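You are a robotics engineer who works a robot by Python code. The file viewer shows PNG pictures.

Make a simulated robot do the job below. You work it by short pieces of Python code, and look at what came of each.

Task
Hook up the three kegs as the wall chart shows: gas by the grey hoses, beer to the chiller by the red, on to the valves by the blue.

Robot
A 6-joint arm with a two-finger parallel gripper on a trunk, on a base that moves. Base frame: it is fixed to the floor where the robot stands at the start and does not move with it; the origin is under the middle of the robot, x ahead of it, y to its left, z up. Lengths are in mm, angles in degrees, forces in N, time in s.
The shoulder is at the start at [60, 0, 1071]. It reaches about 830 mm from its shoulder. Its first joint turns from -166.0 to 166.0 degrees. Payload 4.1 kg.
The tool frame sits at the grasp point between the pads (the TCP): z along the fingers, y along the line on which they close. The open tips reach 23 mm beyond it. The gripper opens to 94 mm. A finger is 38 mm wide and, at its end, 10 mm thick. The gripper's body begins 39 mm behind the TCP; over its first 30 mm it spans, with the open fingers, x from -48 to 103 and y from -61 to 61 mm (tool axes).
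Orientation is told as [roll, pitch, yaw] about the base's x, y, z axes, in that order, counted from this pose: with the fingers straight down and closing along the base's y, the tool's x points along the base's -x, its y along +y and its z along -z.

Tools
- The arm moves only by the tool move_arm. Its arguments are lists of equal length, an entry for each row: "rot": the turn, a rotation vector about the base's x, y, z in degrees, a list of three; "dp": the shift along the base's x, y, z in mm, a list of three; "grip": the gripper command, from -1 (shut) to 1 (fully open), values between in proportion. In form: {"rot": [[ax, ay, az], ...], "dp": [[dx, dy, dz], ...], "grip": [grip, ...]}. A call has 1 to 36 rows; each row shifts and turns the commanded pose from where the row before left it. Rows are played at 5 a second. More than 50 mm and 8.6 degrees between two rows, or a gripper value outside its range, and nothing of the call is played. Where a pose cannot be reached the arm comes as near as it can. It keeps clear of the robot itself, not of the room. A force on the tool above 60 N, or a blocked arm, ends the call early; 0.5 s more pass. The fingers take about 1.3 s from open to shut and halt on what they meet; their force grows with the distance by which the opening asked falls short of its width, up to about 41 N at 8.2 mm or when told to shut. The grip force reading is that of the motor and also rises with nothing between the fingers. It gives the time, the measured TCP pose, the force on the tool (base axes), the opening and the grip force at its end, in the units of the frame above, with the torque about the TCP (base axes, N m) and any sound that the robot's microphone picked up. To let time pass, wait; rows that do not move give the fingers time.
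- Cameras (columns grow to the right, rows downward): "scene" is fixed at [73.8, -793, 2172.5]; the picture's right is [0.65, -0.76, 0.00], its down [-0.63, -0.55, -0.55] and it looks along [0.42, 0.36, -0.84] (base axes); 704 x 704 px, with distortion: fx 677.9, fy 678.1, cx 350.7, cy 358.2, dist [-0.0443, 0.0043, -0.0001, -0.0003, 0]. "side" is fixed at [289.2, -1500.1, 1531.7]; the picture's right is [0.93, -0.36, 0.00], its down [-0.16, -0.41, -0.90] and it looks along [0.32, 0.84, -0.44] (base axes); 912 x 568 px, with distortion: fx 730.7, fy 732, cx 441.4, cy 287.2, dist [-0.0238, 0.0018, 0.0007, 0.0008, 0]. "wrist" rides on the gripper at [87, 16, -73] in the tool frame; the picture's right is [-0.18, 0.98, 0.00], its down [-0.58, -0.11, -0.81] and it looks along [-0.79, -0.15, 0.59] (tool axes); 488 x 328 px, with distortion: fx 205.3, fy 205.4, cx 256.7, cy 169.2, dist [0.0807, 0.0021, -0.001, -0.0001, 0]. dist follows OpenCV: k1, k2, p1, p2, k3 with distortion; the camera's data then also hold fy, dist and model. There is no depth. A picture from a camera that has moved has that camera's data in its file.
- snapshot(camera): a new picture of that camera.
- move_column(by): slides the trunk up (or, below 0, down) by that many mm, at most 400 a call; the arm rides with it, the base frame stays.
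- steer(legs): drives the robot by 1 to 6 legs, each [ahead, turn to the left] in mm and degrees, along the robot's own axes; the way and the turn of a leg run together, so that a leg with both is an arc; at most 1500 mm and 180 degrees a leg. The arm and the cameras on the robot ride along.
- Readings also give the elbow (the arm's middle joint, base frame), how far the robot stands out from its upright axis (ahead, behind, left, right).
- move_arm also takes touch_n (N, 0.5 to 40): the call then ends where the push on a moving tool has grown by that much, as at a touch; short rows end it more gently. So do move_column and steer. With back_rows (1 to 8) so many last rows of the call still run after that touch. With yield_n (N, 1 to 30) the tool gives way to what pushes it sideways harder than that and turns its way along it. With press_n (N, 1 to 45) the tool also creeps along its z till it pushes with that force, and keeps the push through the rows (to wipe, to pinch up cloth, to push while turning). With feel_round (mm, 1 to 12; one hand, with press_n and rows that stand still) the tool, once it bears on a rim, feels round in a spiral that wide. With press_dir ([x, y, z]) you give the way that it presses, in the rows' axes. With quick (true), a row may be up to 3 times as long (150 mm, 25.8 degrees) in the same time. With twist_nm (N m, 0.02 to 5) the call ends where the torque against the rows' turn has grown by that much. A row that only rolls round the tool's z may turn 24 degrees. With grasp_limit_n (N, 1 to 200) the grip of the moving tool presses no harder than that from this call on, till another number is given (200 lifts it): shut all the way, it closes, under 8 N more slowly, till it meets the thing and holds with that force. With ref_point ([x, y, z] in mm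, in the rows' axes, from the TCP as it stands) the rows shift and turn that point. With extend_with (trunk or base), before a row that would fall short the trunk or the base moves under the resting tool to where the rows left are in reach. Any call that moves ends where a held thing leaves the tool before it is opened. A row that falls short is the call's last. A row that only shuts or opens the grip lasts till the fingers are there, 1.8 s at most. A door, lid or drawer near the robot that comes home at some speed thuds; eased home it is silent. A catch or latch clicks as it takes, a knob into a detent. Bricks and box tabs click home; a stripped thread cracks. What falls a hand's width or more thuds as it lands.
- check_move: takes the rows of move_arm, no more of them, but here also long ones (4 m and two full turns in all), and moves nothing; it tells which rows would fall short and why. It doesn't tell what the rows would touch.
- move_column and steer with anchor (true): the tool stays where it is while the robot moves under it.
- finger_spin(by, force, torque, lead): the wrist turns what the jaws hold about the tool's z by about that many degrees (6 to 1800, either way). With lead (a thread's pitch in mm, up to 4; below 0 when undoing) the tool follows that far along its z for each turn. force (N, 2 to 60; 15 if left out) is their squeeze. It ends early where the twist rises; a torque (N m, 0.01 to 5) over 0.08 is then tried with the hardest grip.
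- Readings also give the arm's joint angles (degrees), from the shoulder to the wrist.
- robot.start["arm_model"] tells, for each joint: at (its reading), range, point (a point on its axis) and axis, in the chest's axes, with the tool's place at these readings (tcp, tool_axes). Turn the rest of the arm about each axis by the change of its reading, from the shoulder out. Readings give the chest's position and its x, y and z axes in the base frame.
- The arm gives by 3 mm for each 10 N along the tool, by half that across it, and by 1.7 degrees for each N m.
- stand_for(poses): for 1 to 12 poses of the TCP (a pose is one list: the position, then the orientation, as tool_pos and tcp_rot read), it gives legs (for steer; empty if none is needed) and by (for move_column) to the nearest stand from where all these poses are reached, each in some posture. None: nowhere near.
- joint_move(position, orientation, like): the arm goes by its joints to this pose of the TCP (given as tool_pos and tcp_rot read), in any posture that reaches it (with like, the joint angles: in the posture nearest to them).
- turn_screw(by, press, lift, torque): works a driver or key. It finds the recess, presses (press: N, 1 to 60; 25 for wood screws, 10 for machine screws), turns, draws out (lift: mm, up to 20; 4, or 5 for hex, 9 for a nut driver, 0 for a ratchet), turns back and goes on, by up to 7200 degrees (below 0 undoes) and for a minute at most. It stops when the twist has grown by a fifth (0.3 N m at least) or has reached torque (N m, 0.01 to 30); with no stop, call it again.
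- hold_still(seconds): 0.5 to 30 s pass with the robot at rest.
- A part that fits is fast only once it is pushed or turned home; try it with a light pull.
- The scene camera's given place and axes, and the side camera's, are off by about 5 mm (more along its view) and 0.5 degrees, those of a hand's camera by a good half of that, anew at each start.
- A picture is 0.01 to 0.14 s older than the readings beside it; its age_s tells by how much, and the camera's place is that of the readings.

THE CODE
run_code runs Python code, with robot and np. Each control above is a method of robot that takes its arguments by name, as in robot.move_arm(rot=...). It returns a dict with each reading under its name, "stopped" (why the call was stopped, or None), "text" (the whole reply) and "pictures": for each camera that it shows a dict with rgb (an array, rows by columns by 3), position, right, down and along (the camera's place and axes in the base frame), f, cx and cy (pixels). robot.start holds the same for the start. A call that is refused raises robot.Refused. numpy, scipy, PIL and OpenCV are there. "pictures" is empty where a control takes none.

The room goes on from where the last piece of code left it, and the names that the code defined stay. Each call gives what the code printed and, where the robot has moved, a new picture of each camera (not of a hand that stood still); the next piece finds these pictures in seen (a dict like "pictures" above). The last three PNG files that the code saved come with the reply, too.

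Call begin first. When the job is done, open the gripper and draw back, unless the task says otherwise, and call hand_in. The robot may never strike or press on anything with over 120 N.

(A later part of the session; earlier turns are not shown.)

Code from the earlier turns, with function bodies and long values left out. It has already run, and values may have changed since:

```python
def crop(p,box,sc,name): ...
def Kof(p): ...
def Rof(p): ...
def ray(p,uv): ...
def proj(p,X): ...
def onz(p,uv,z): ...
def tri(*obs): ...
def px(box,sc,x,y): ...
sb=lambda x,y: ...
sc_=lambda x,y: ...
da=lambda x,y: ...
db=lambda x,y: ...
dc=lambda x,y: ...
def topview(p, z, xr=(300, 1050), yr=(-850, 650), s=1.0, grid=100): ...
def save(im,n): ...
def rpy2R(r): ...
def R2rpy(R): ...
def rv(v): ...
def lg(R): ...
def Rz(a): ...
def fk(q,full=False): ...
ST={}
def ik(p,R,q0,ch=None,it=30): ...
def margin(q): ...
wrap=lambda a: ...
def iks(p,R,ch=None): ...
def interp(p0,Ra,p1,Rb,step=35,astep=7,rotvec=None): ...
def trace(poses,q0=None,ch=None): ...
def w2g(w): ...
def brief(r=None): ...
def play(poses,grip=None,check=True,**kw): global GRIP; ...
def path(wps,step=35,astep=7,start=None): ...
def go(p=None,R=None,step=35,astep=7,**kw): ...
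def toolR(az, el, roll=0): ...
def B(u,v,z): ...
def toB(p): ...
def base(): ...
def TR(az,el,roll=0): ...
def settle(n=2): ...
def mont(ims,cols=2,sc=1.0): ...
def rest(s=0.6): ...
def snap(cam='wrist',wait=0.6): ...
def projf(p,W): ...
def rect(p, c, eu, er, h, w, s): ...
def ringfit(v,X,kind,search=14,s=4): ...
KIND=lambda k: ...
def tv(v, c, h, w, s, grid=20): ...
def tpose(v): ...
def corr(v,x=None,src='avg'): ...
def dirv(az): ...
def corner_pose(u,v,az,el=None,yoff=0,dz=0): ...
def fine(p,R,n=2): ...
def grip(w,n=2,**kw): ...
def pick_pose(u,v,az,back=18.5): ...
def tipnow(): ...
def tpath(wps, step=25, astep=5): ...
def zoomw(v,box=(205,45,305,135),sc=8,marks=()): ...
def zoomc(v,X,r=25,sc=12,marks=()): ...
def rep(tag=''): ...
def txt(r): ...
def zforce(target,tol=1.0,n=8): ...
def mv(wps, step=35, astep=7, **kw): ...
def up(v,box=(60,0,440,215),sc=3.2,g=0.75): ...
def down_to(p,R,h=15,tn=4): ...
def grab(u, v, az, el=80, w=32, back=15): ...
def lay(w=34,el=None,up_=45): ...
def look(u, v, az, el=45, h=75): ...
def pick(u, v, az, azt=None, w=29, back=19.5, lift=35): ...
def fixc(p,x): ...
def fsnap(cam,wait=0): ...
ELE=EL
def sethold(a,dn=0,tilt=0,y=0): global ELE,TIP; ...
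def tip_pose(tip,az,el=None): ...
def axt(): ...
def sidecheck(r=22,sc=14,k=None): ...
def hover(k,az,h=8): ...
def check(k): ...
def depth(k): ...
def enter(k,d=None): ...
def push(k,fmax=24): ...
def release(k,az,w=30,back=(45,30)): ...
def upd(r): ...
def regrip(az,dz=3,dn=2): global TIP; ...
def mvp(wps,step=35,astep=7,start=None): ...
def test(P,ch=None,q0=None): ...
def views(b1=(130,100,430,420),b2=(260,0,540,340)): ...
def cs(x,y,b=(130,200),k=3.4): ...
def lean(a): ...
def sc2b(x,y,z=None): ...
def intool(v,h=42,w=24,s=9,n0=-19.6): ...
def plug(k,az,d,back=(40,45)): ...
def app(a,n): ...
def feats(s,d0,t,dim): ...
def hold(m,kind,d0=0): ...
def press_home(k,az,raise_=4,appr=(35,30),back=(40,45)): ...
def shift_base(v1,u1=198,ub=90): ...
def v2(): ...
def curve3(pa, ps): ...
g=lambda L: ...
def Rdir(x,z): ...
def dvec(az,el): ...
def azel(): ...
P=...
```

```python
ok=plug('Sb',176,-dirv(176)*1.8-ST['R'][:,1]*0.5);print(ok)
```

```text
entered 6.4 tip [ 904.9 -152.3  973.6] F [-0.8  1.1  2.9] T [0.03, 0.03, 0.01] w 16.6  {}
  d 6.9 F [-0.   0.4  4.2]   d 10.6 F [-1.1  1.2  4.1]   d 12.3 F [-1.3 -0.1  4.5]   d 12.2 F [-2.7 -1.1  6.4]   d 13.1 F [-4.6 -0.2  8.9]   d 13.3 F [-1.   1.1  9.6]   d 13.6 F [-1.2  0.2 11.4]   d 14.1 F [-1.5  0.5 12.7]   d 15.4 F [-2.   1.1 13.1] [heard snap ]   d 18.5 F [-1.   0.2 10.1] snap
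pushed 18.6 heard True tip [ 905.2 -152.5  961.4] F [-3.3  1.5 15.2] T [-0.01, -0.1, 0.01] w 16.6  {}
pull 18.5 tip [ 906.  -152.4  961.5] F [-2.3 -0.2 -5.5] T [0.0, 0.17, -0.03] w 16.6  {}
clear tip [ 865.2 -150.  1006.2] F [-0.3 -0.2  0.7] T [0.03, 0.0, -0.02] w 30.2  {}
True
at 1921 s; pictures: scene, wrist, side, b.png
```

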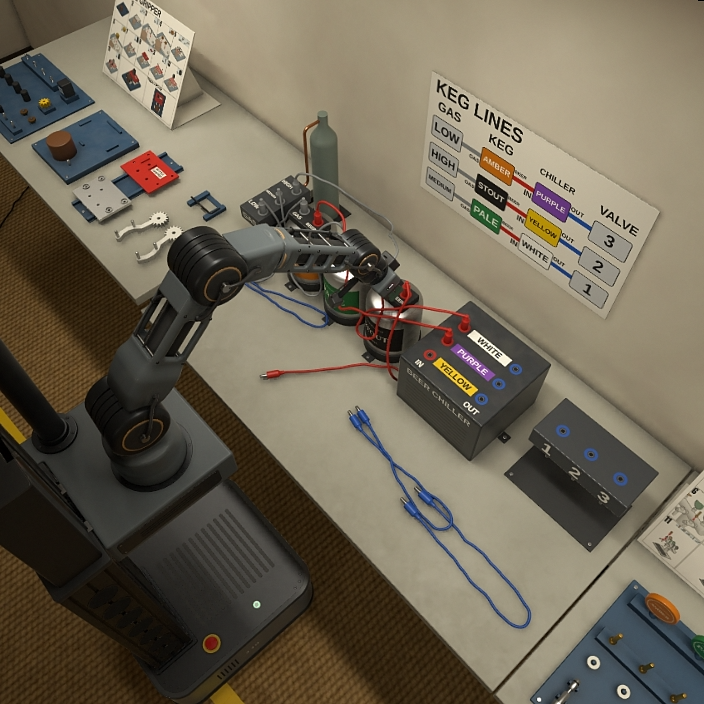

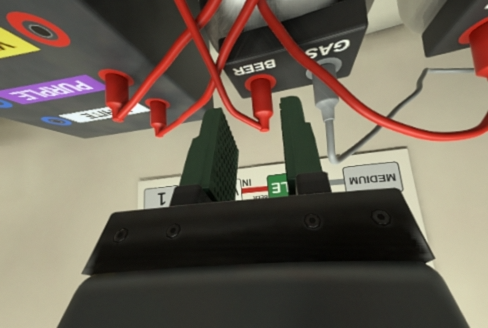

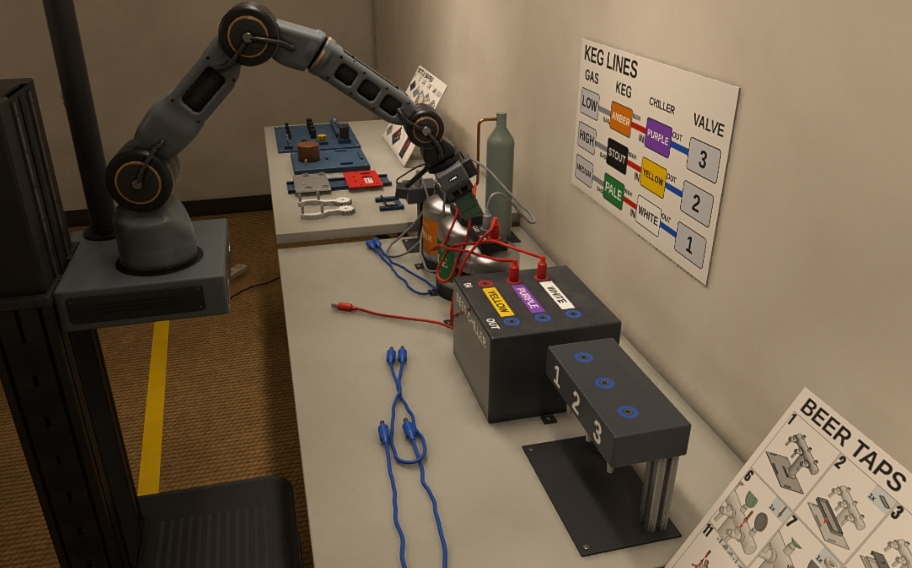

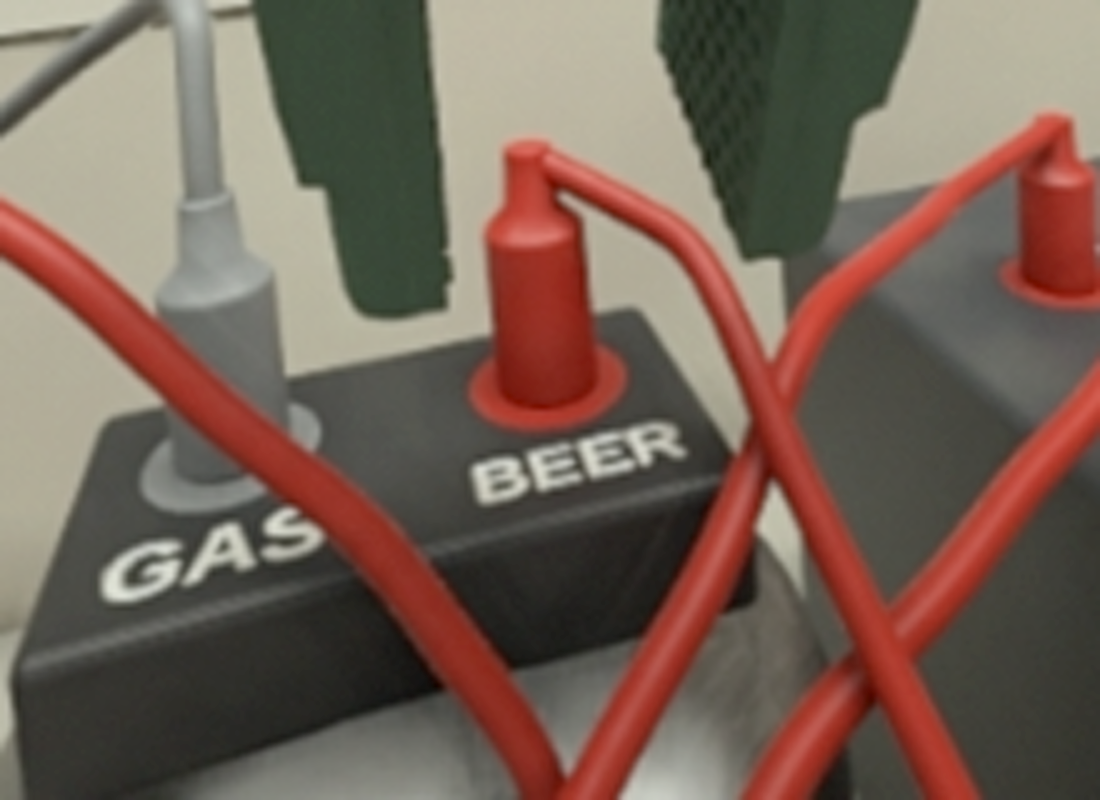

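```python
print(sc2b(261,377),sc2b(267,375.5),sc2b(280,372))
mv([((800,-150,1090),176,112),((620,-40,1020),160,80)],grip=1,touch_n=5)
w=look(600,-15,148,h=65)
```

```text
[584.6   2.8 787.3] [598.   -3.6 787.3] [627.5 -17.  787.3]
at 1935 s; pictures: scene, wrist, side, a.png
```

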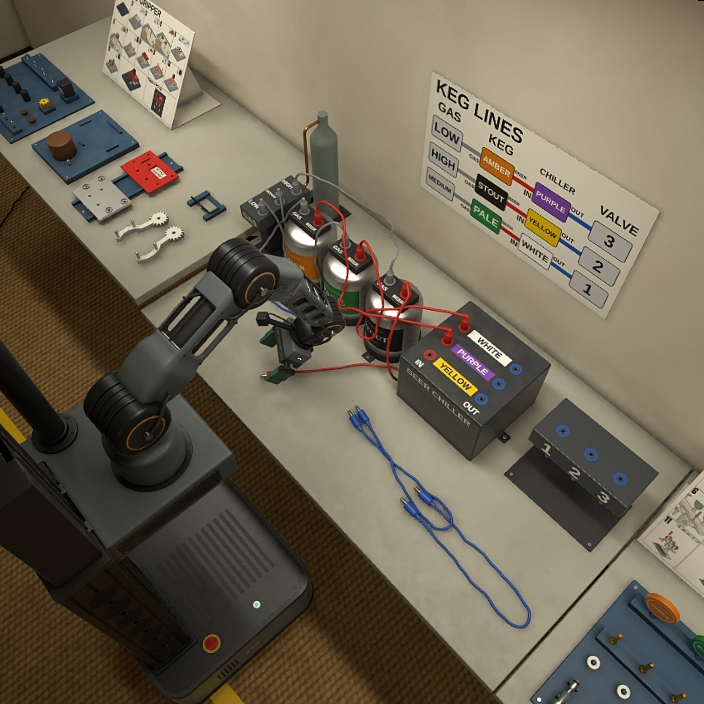

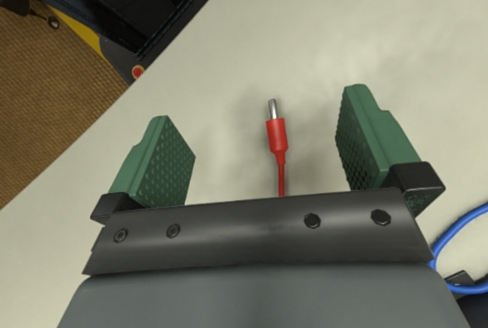

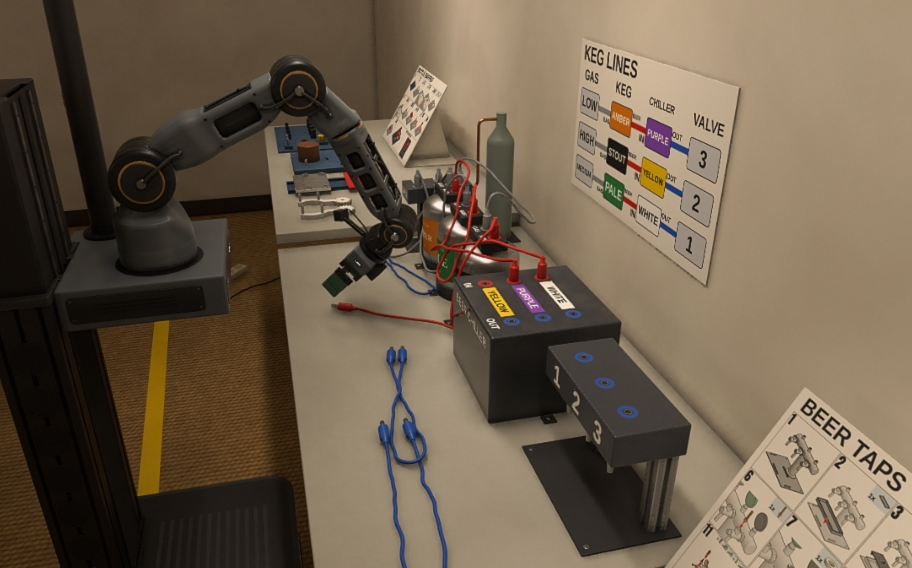

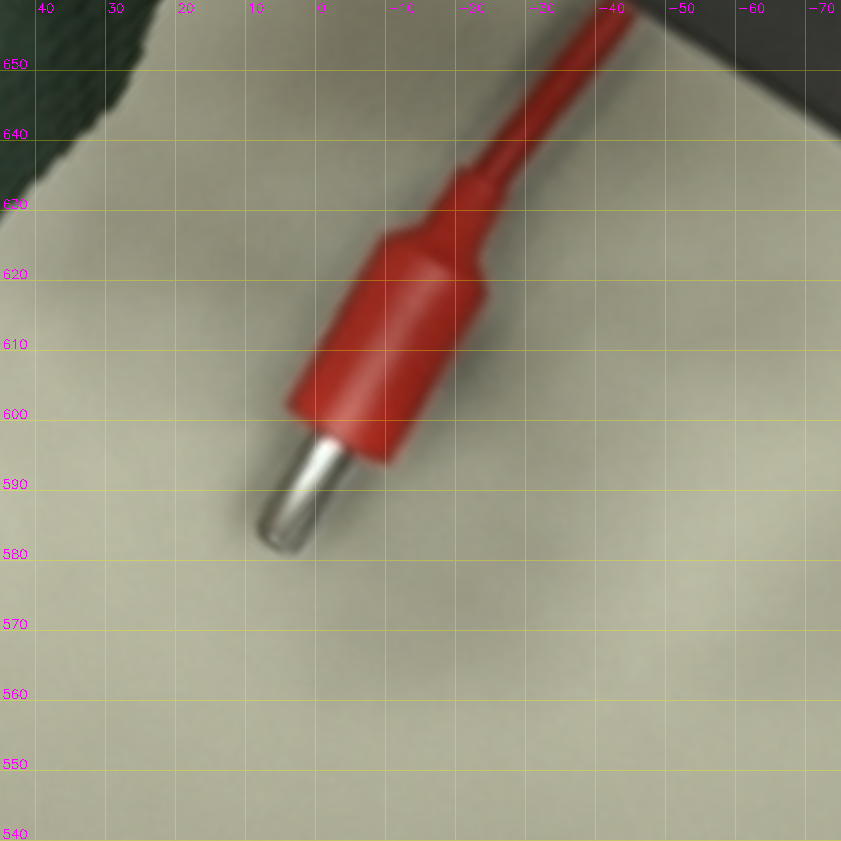

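```python
c=pick(597.7,-3.3,151,azt=145,w=32,back=20)
```

```text
STOP stopped in row 9: the force on the tool changed by as much as was asked; the commanded pose now lies on the row's line, as far along as the tool got
touch at dz -1.1
z 806.7 F [ 0.5 -0.3  0.8]
t 1942.9 p [617.4 -97.  806.7] rpy [-0.3, 62.3, -42.3] F [-0.4 -0.3  1.8] w 16.5 40.6 q [ 0.8 78.2 75.9 29.9 84.4 14.3] stop: None
t 1944.7 p [616.2 -95.9 842.1] rpy [-0.3, 62.3, -42.3] F [-0.2  0.7  0.1] w 16.5 40.8 q [ 0.9 72.2 81.  29.8 85.2 14.8] stop: None
at 1945 s; pictures: scene, wrist, side, a.png
```

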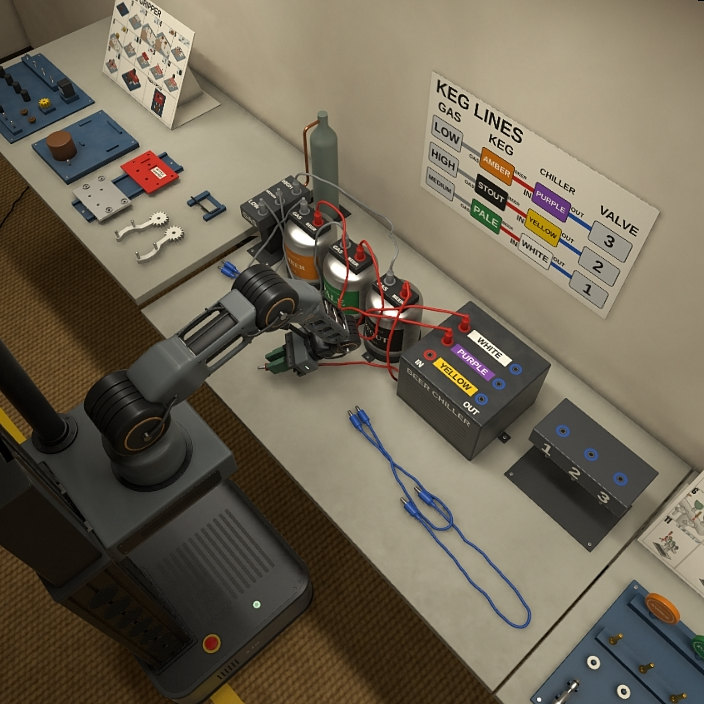

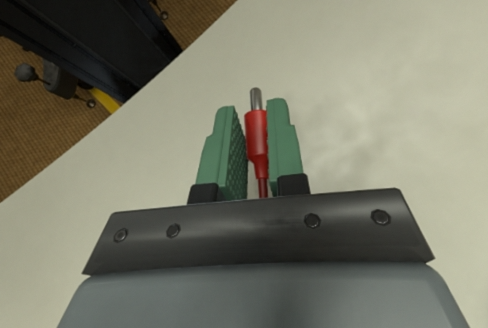

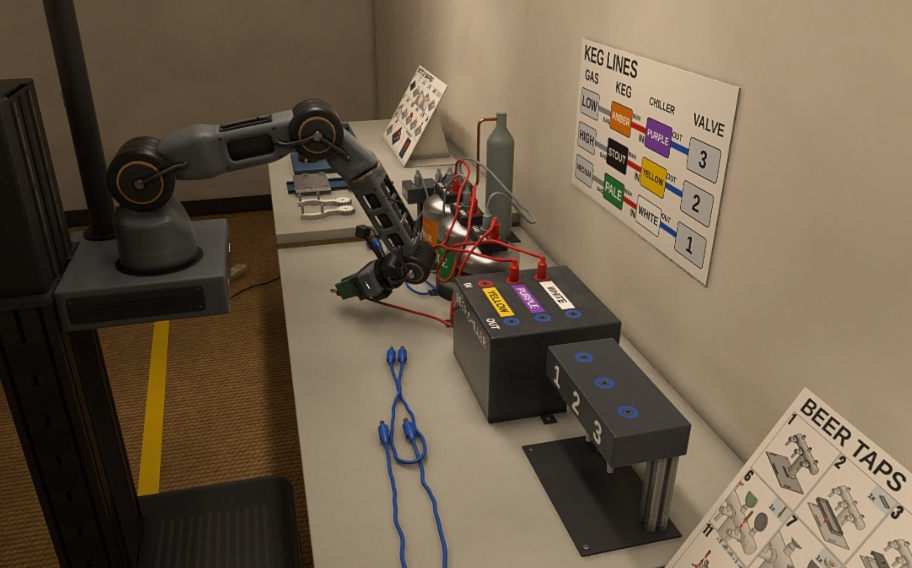

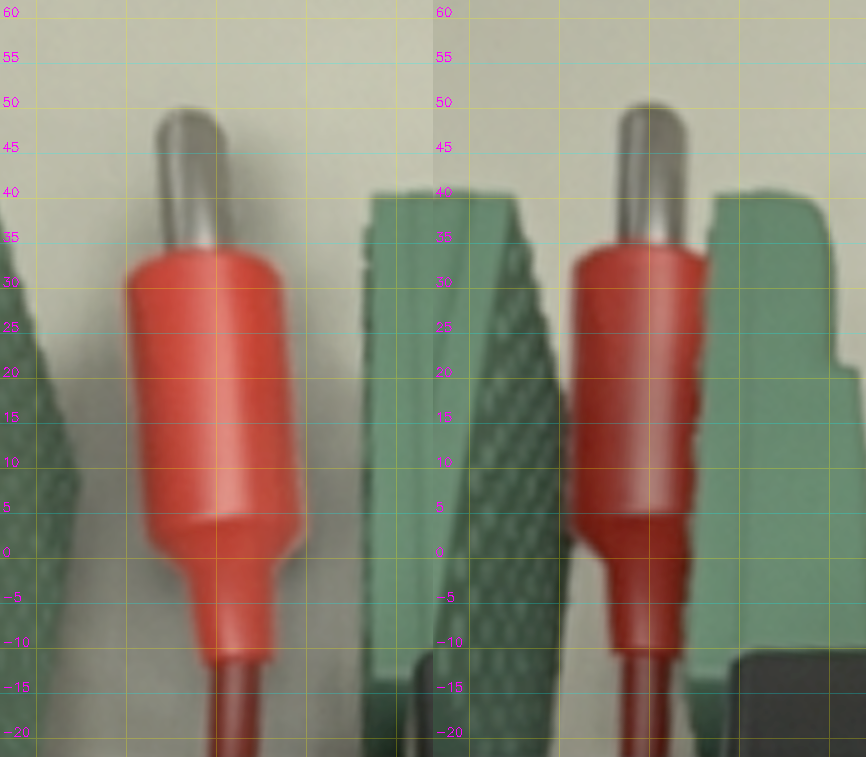

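```python
hold([50.6,35.1,4.9,-10.8],'r',d0=0.5)
P=tpath([((570,-20,900),148,45),((640,-100,1000),160,85),((760,-220,1040),166,90+ELE),((843,-285,1010),166,90+ELE)],step=15,astep=4)
test(P)
play(P,touch_n=5);d=hover('Yi',166);views((240,220,540,520),(300,120,600,450))
```

```text
s,d0,tilt [ 2.8  0.4 -0.7] tip a,dn 50.0 -0.1 res [ 0.2 -0.2  0.4 -0.4 -0.1]
err 0.0 marg [145.9  49.9  32.7 135.4  32.5 154. ] jump 4.0 end [18.1 36.4 88.2  4.1 28.2 -7.4]
tip [ 843.5 -288.6  956. ] ring [ 844.2 -291.8  949.2] fit 0.84 0.07 [13.8  7.9] ring-tip [ 0.7 -3.2 -6.8] F [ 0.1 -0.4 -0.7]
at 1973 s; pictures: scene, wrist, side, a.png, b.png, c.png
```

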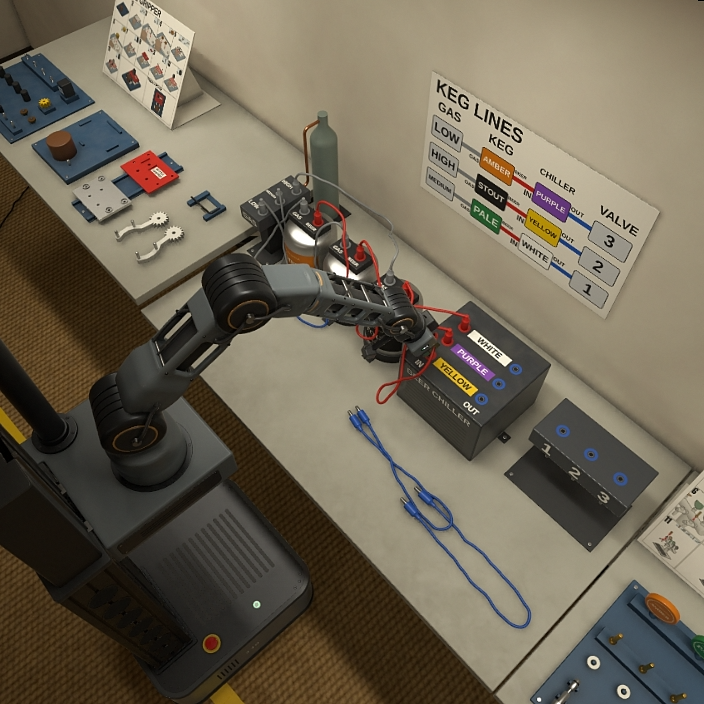

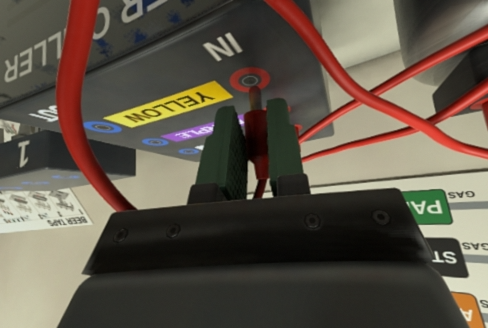

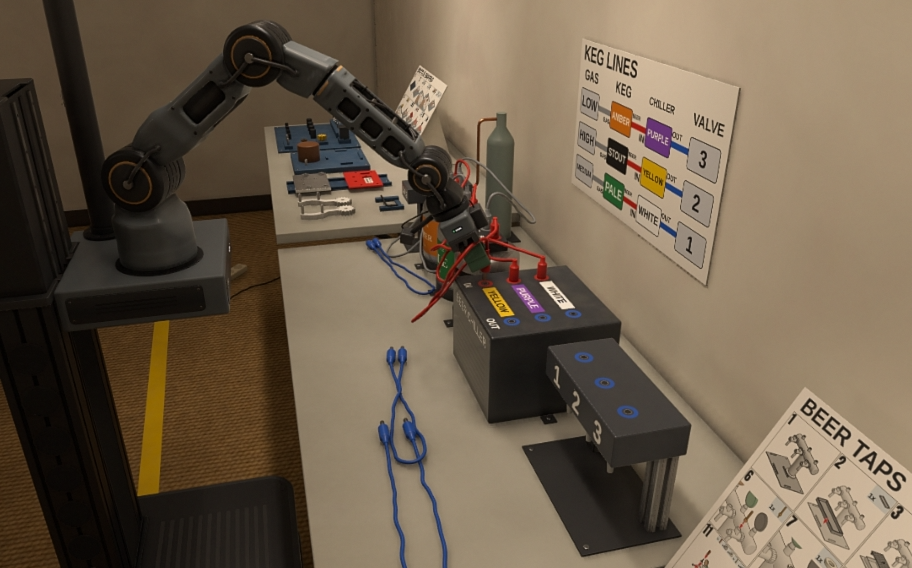

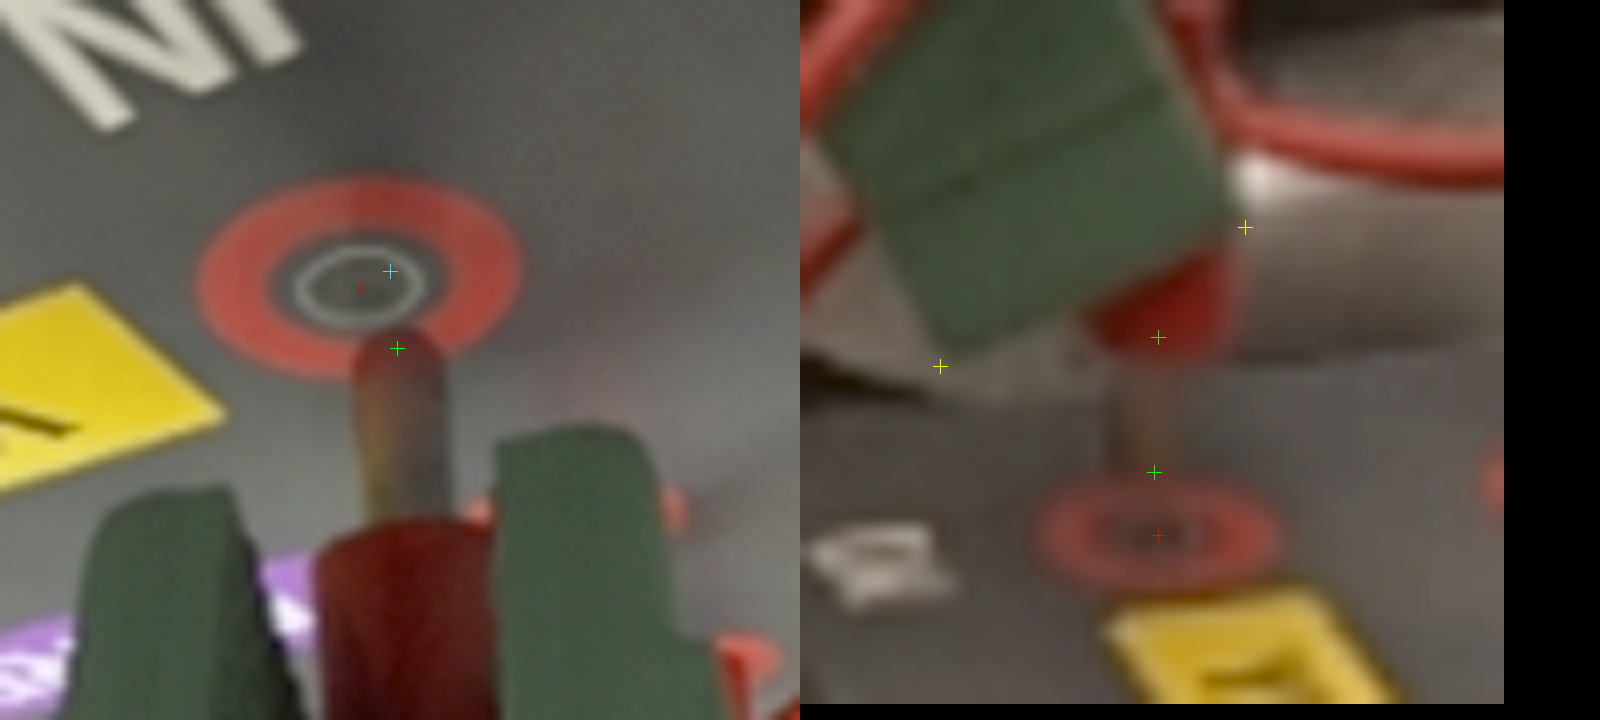

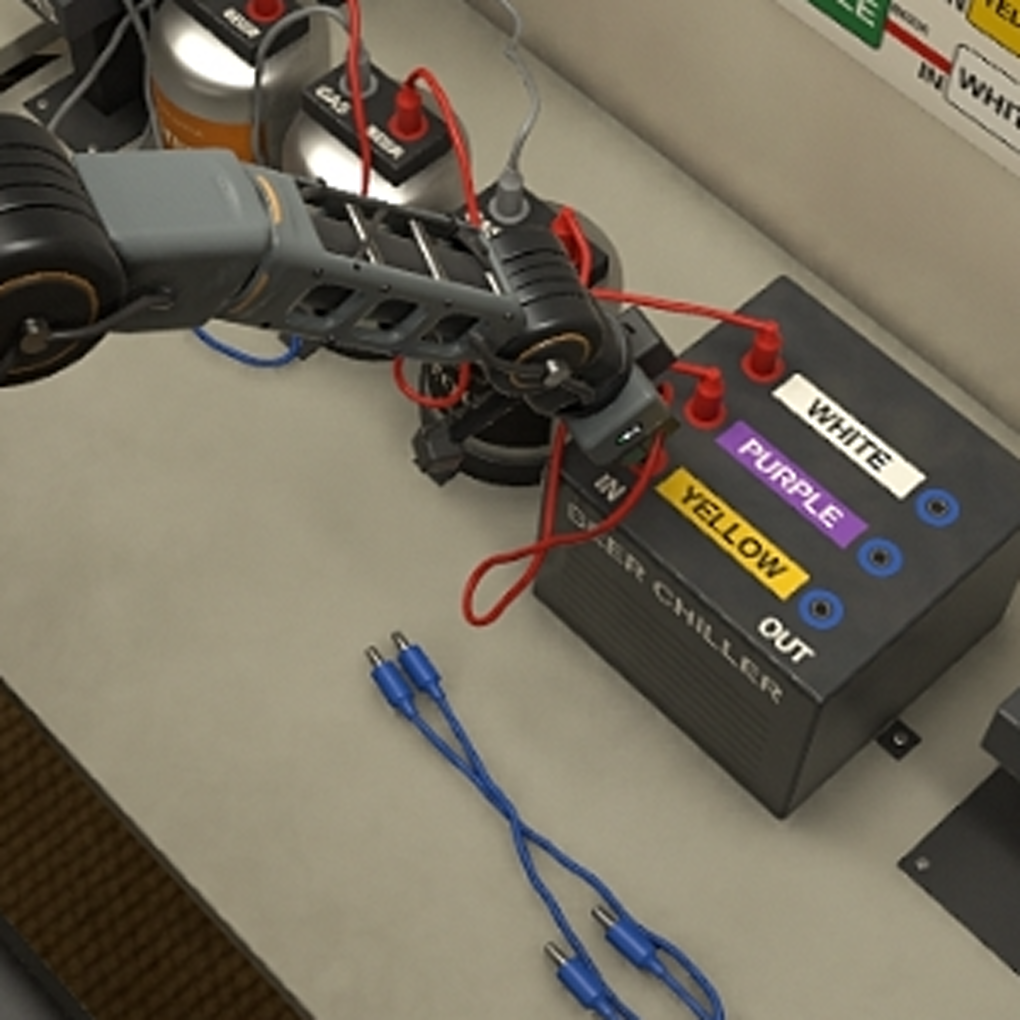

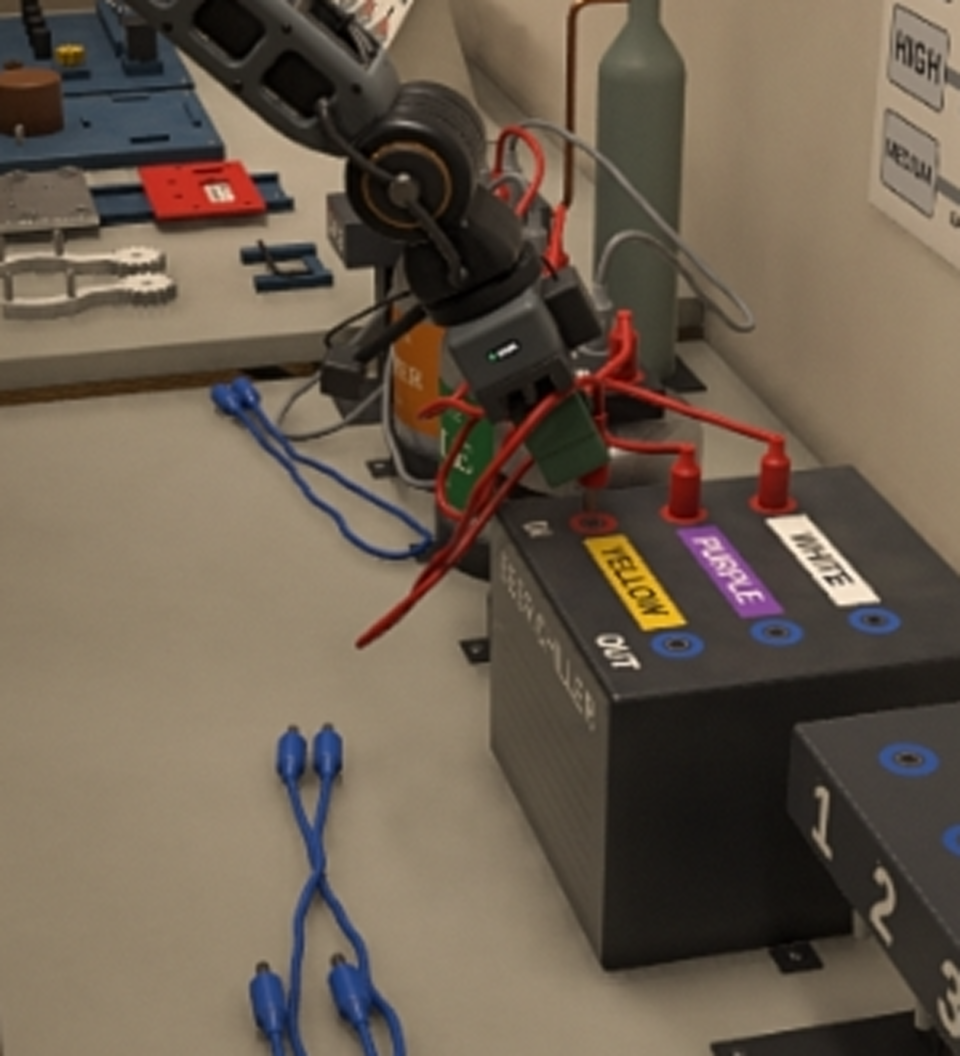

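```python
brief()
v=snap();save(mont([intool(c),intool(v)],2),'a.png')
```

```text
t 1973.0 p [ 783.5 -383.5 1006.7] rpy [0.1, -27.3, -21.5] F [-0.4  0.3  0.3] w 16.4 41.3 q [18.5 41.8 89.1  5.5 22.  -8.8] stop: None
at 1974 s; pictures: scene, wrist, side, a.png
```

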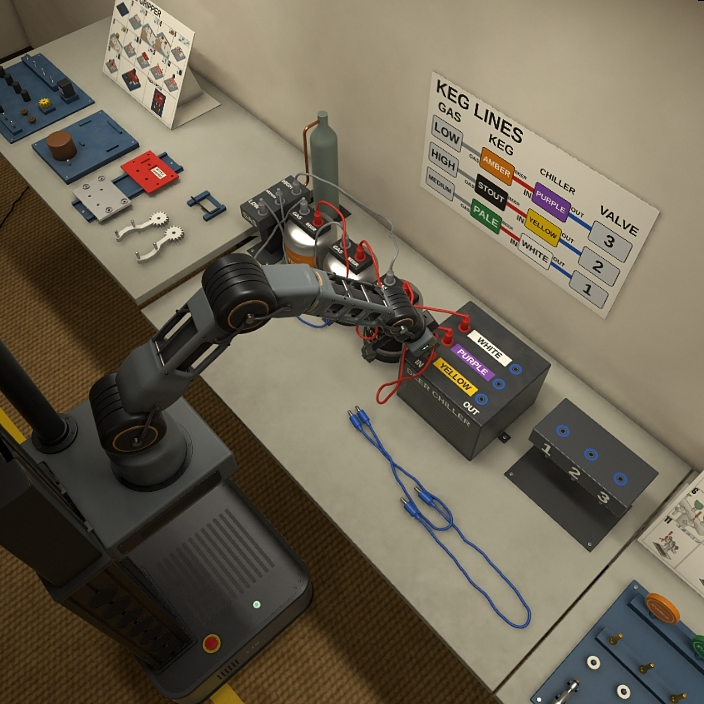

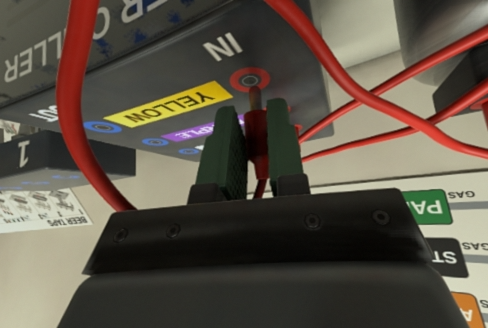

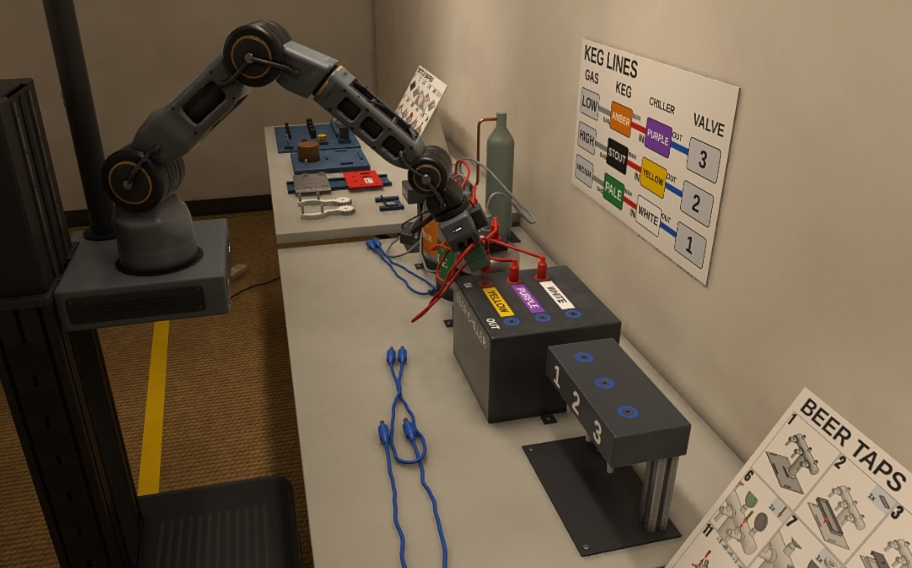

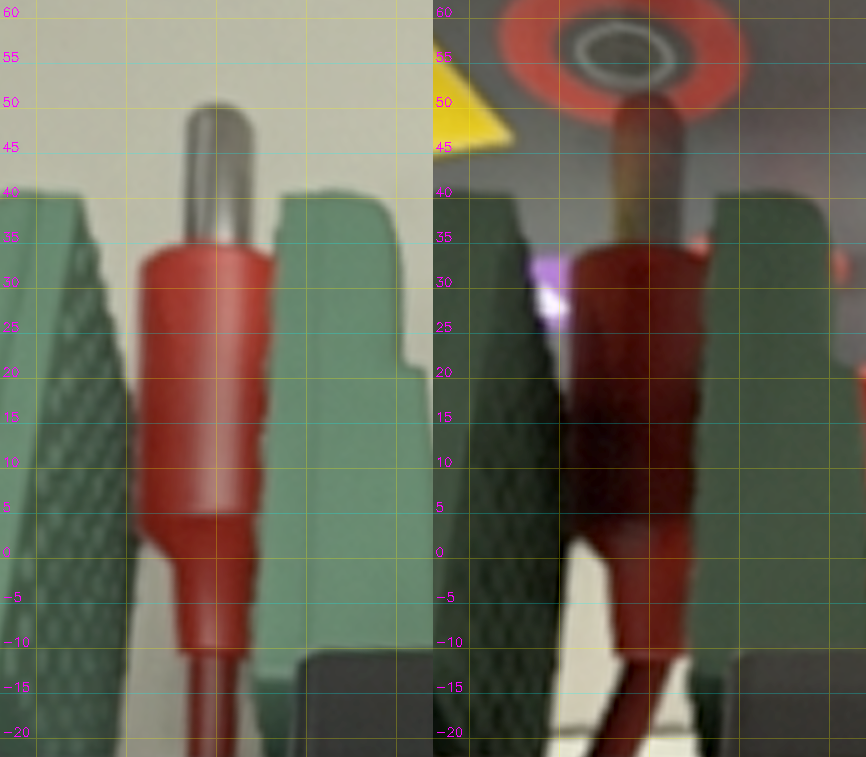

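```python
hold([51.8,34.9,3.8,-11.2],'r',d0=0.5)
d=hover('Yi',166)
```

```text
s,d0,tilt [2.5 0.3 3.1] tip a,dn 49.6 2.9 res [ 0.2 -0.2  0.6 -0.7 -0.3]
tip [ 843.7 -289.7  957.2] ring [ 845.2 -292.1  949.2] fit 0.91 0.05 [13.8  7.9] ring-tip [ 1.5 -2.4 -8.1] F [0.1 0.  0.3]
at 1978 s; pictures: scene, wrist, side, a.png
```

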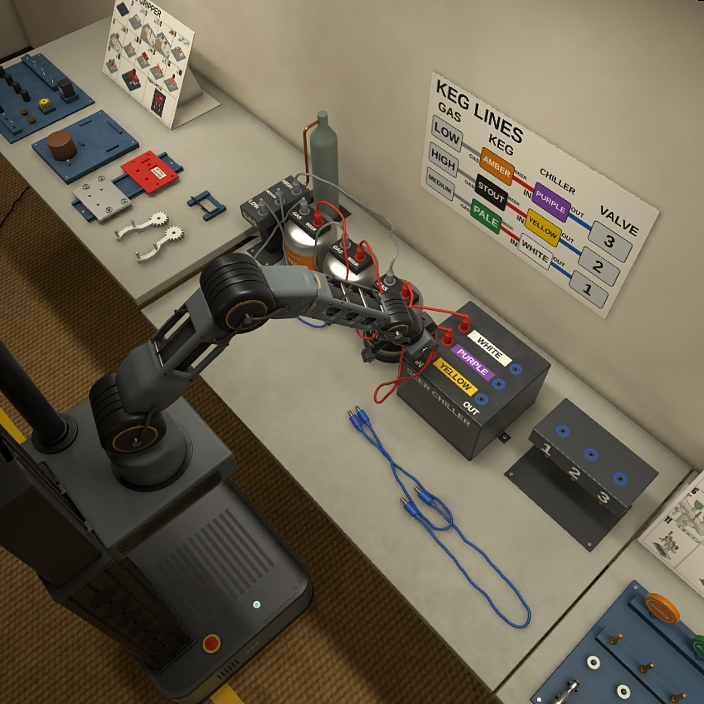

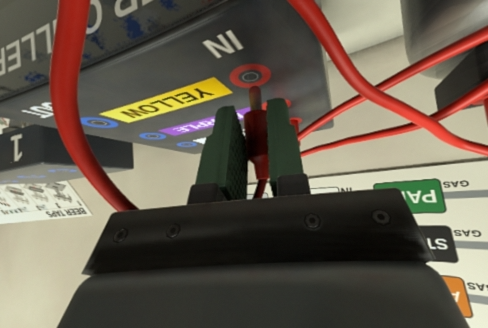

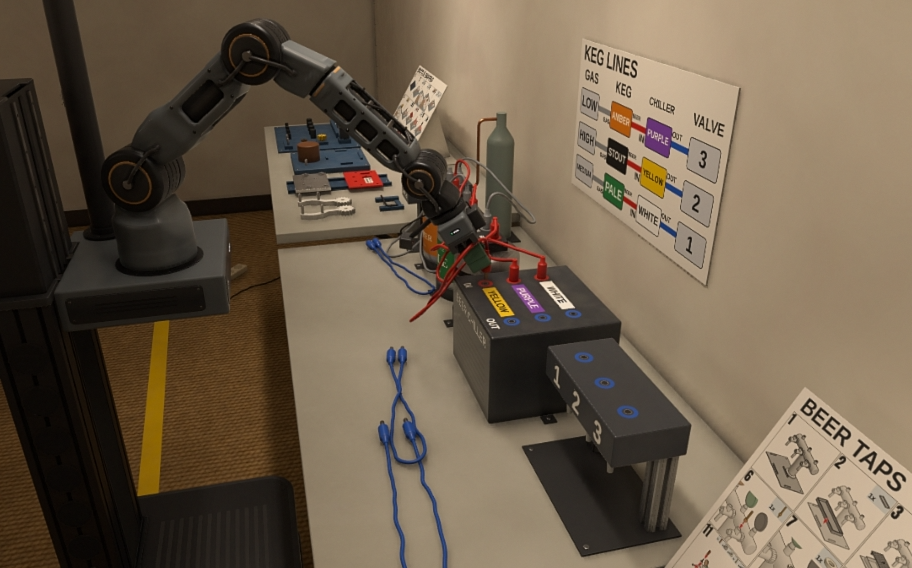

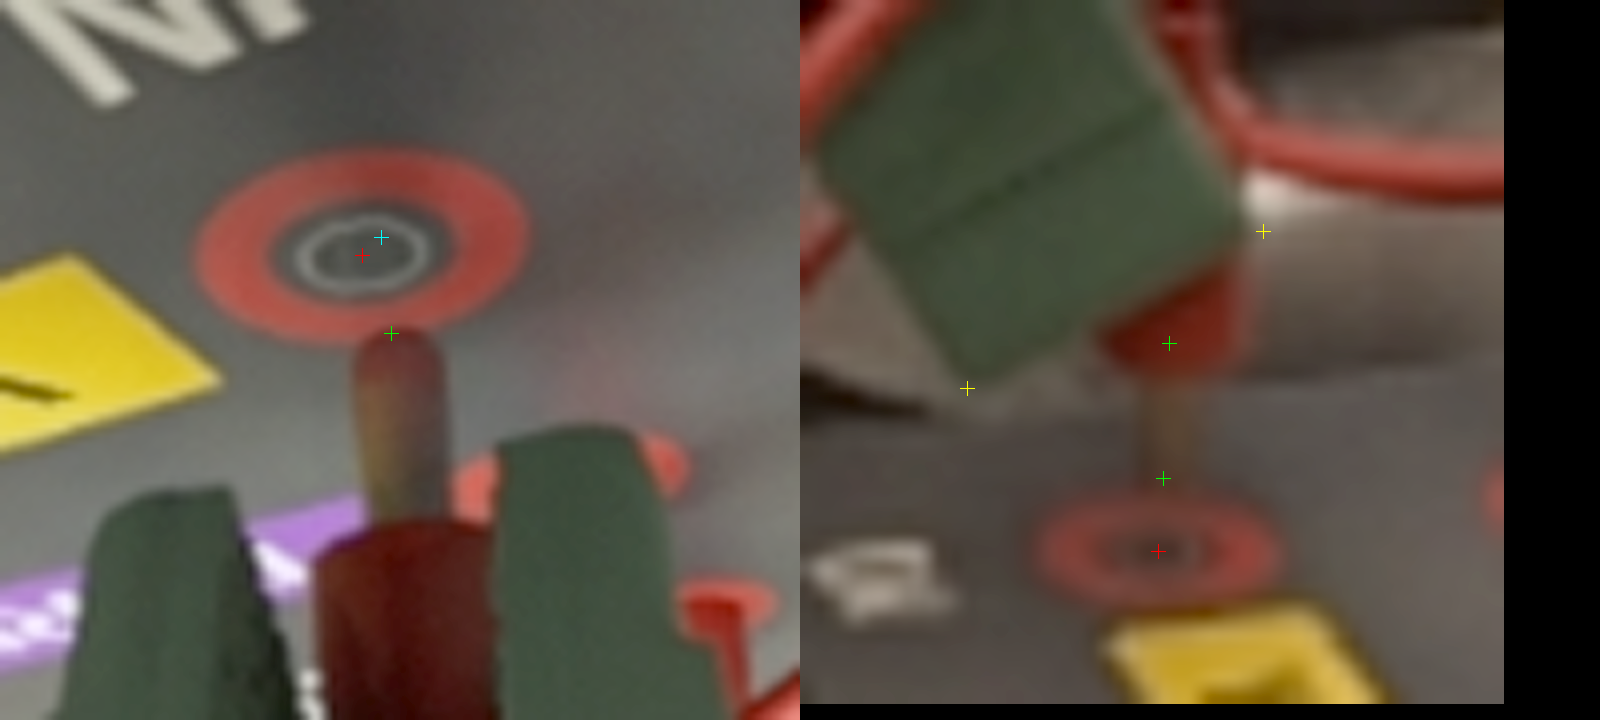

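```python
h=plug('Yi',166,B(-0.6,-1.9,0));print(h)
```

```text
STOP stopped in row 10: the force on the tool changed by as much as was asked; the commanded pose now lies on the row's line, as far along as the tool got
entered 1.1 tip [ 843.5 -291.2  948.1] F [-1.8  1.8  0.8] T [0.02, 0.06, 0.01] w 16.4  {}
tip [ 842.9 -291.5  947. ] ring [ 844.5 -291.9  949.2] fit 0.73 0.09 [13.8  8. ] ring-tip [ 1.6 -0.4  2.2] F [-1.   1.8 -0.6]
False
at 1982 s; pictures: scene, wrist, side, a.png
```

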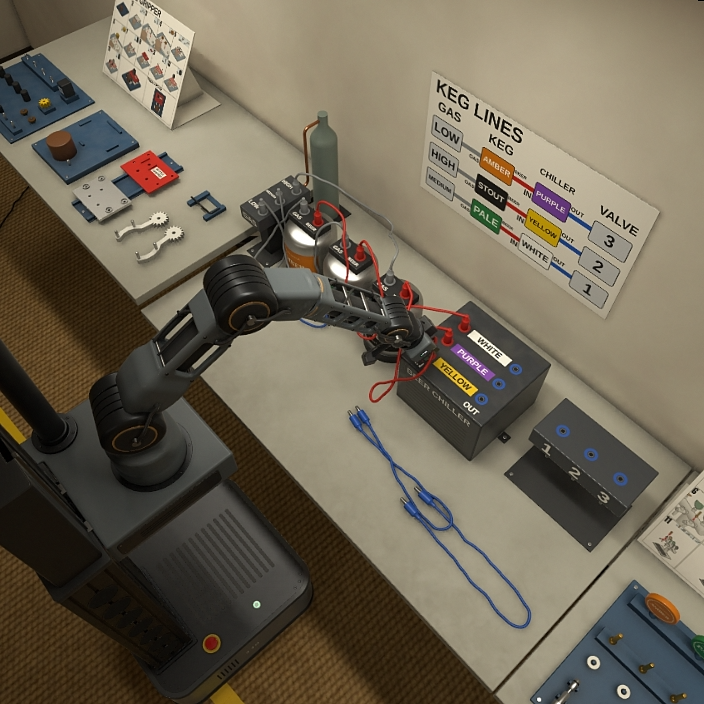

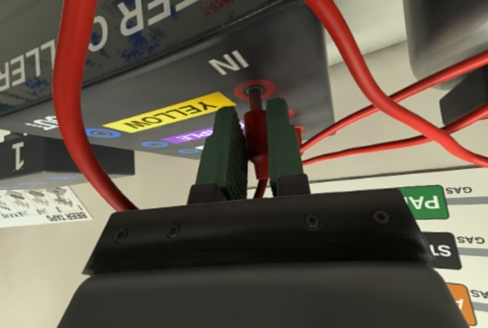

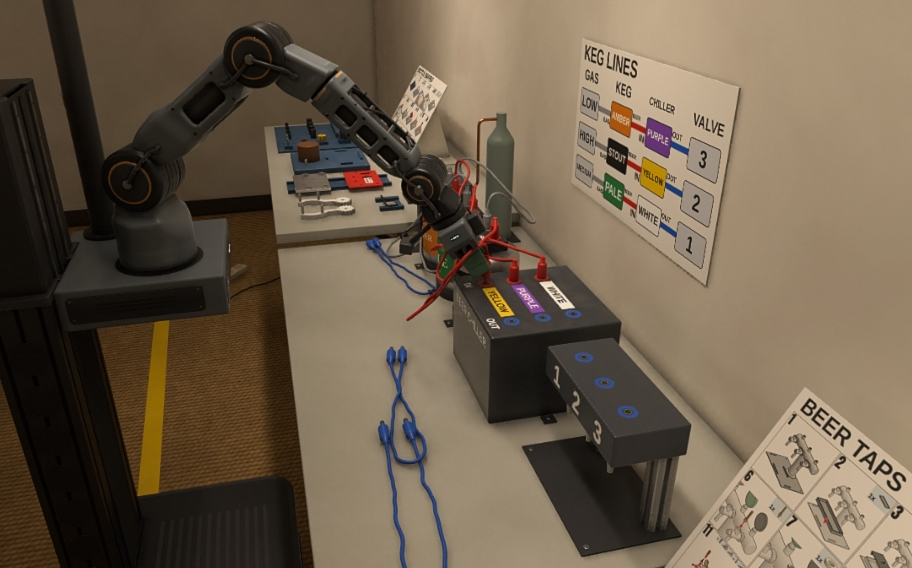

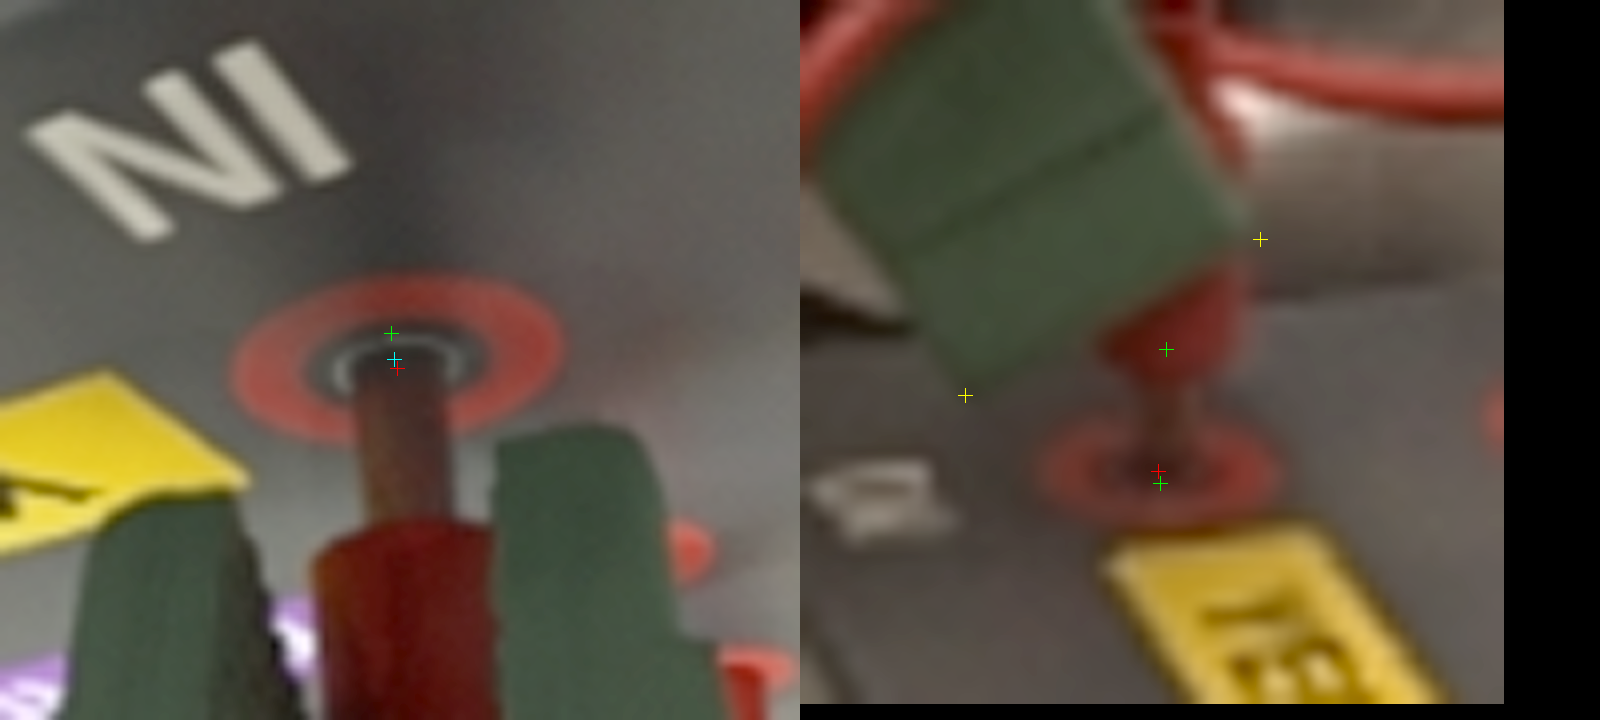

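```python
h=plug('Yi',166,B(-0.6,0.5,0));print(h)
```

```text
entered 5.9 tip [ 842.  -291.3  943.3] F [-0.   0.4  3.7] T [0.01, -0.04, -0.01] w 16.4  {}
  d 6.5 F [-1.  -0.2  4. ]   d 9.4 F [0.2 0.3 2.8]   d 10.2 F [0.2 0.5 5.5]   d 11.0 F [-1.2 -0.   7.5]   d 11.6 F [-3.3  1.6 10.9]   d 11.9 F [-3.   2.1 12.1]   d 12.7 F [-2.6  0.6 12.3] [heard snap ]   d 15.9 F [-2.2  0.6  9. ] snap
pushed 17.0 heard True tip [ 841.9 -291.7  932.2] F [-1.7  1.1 16.6] T [-0.03, -0.14, -0.01] w 16.4  {}
pull 17.2 tip [ 842.8 -291.2  932. ] F [-1.3  1.4 -6. ] T [0.1, 0.15, 0.02] w 16.4  {}
clear tip [ 804.  -281.7  976.1] F [-0.2 -0.6 -0.9] T [0.0, 0.04, 0.02] w 30.5  {}
True
at 1999 s; pictures: scene, wrist, side, b.png
```

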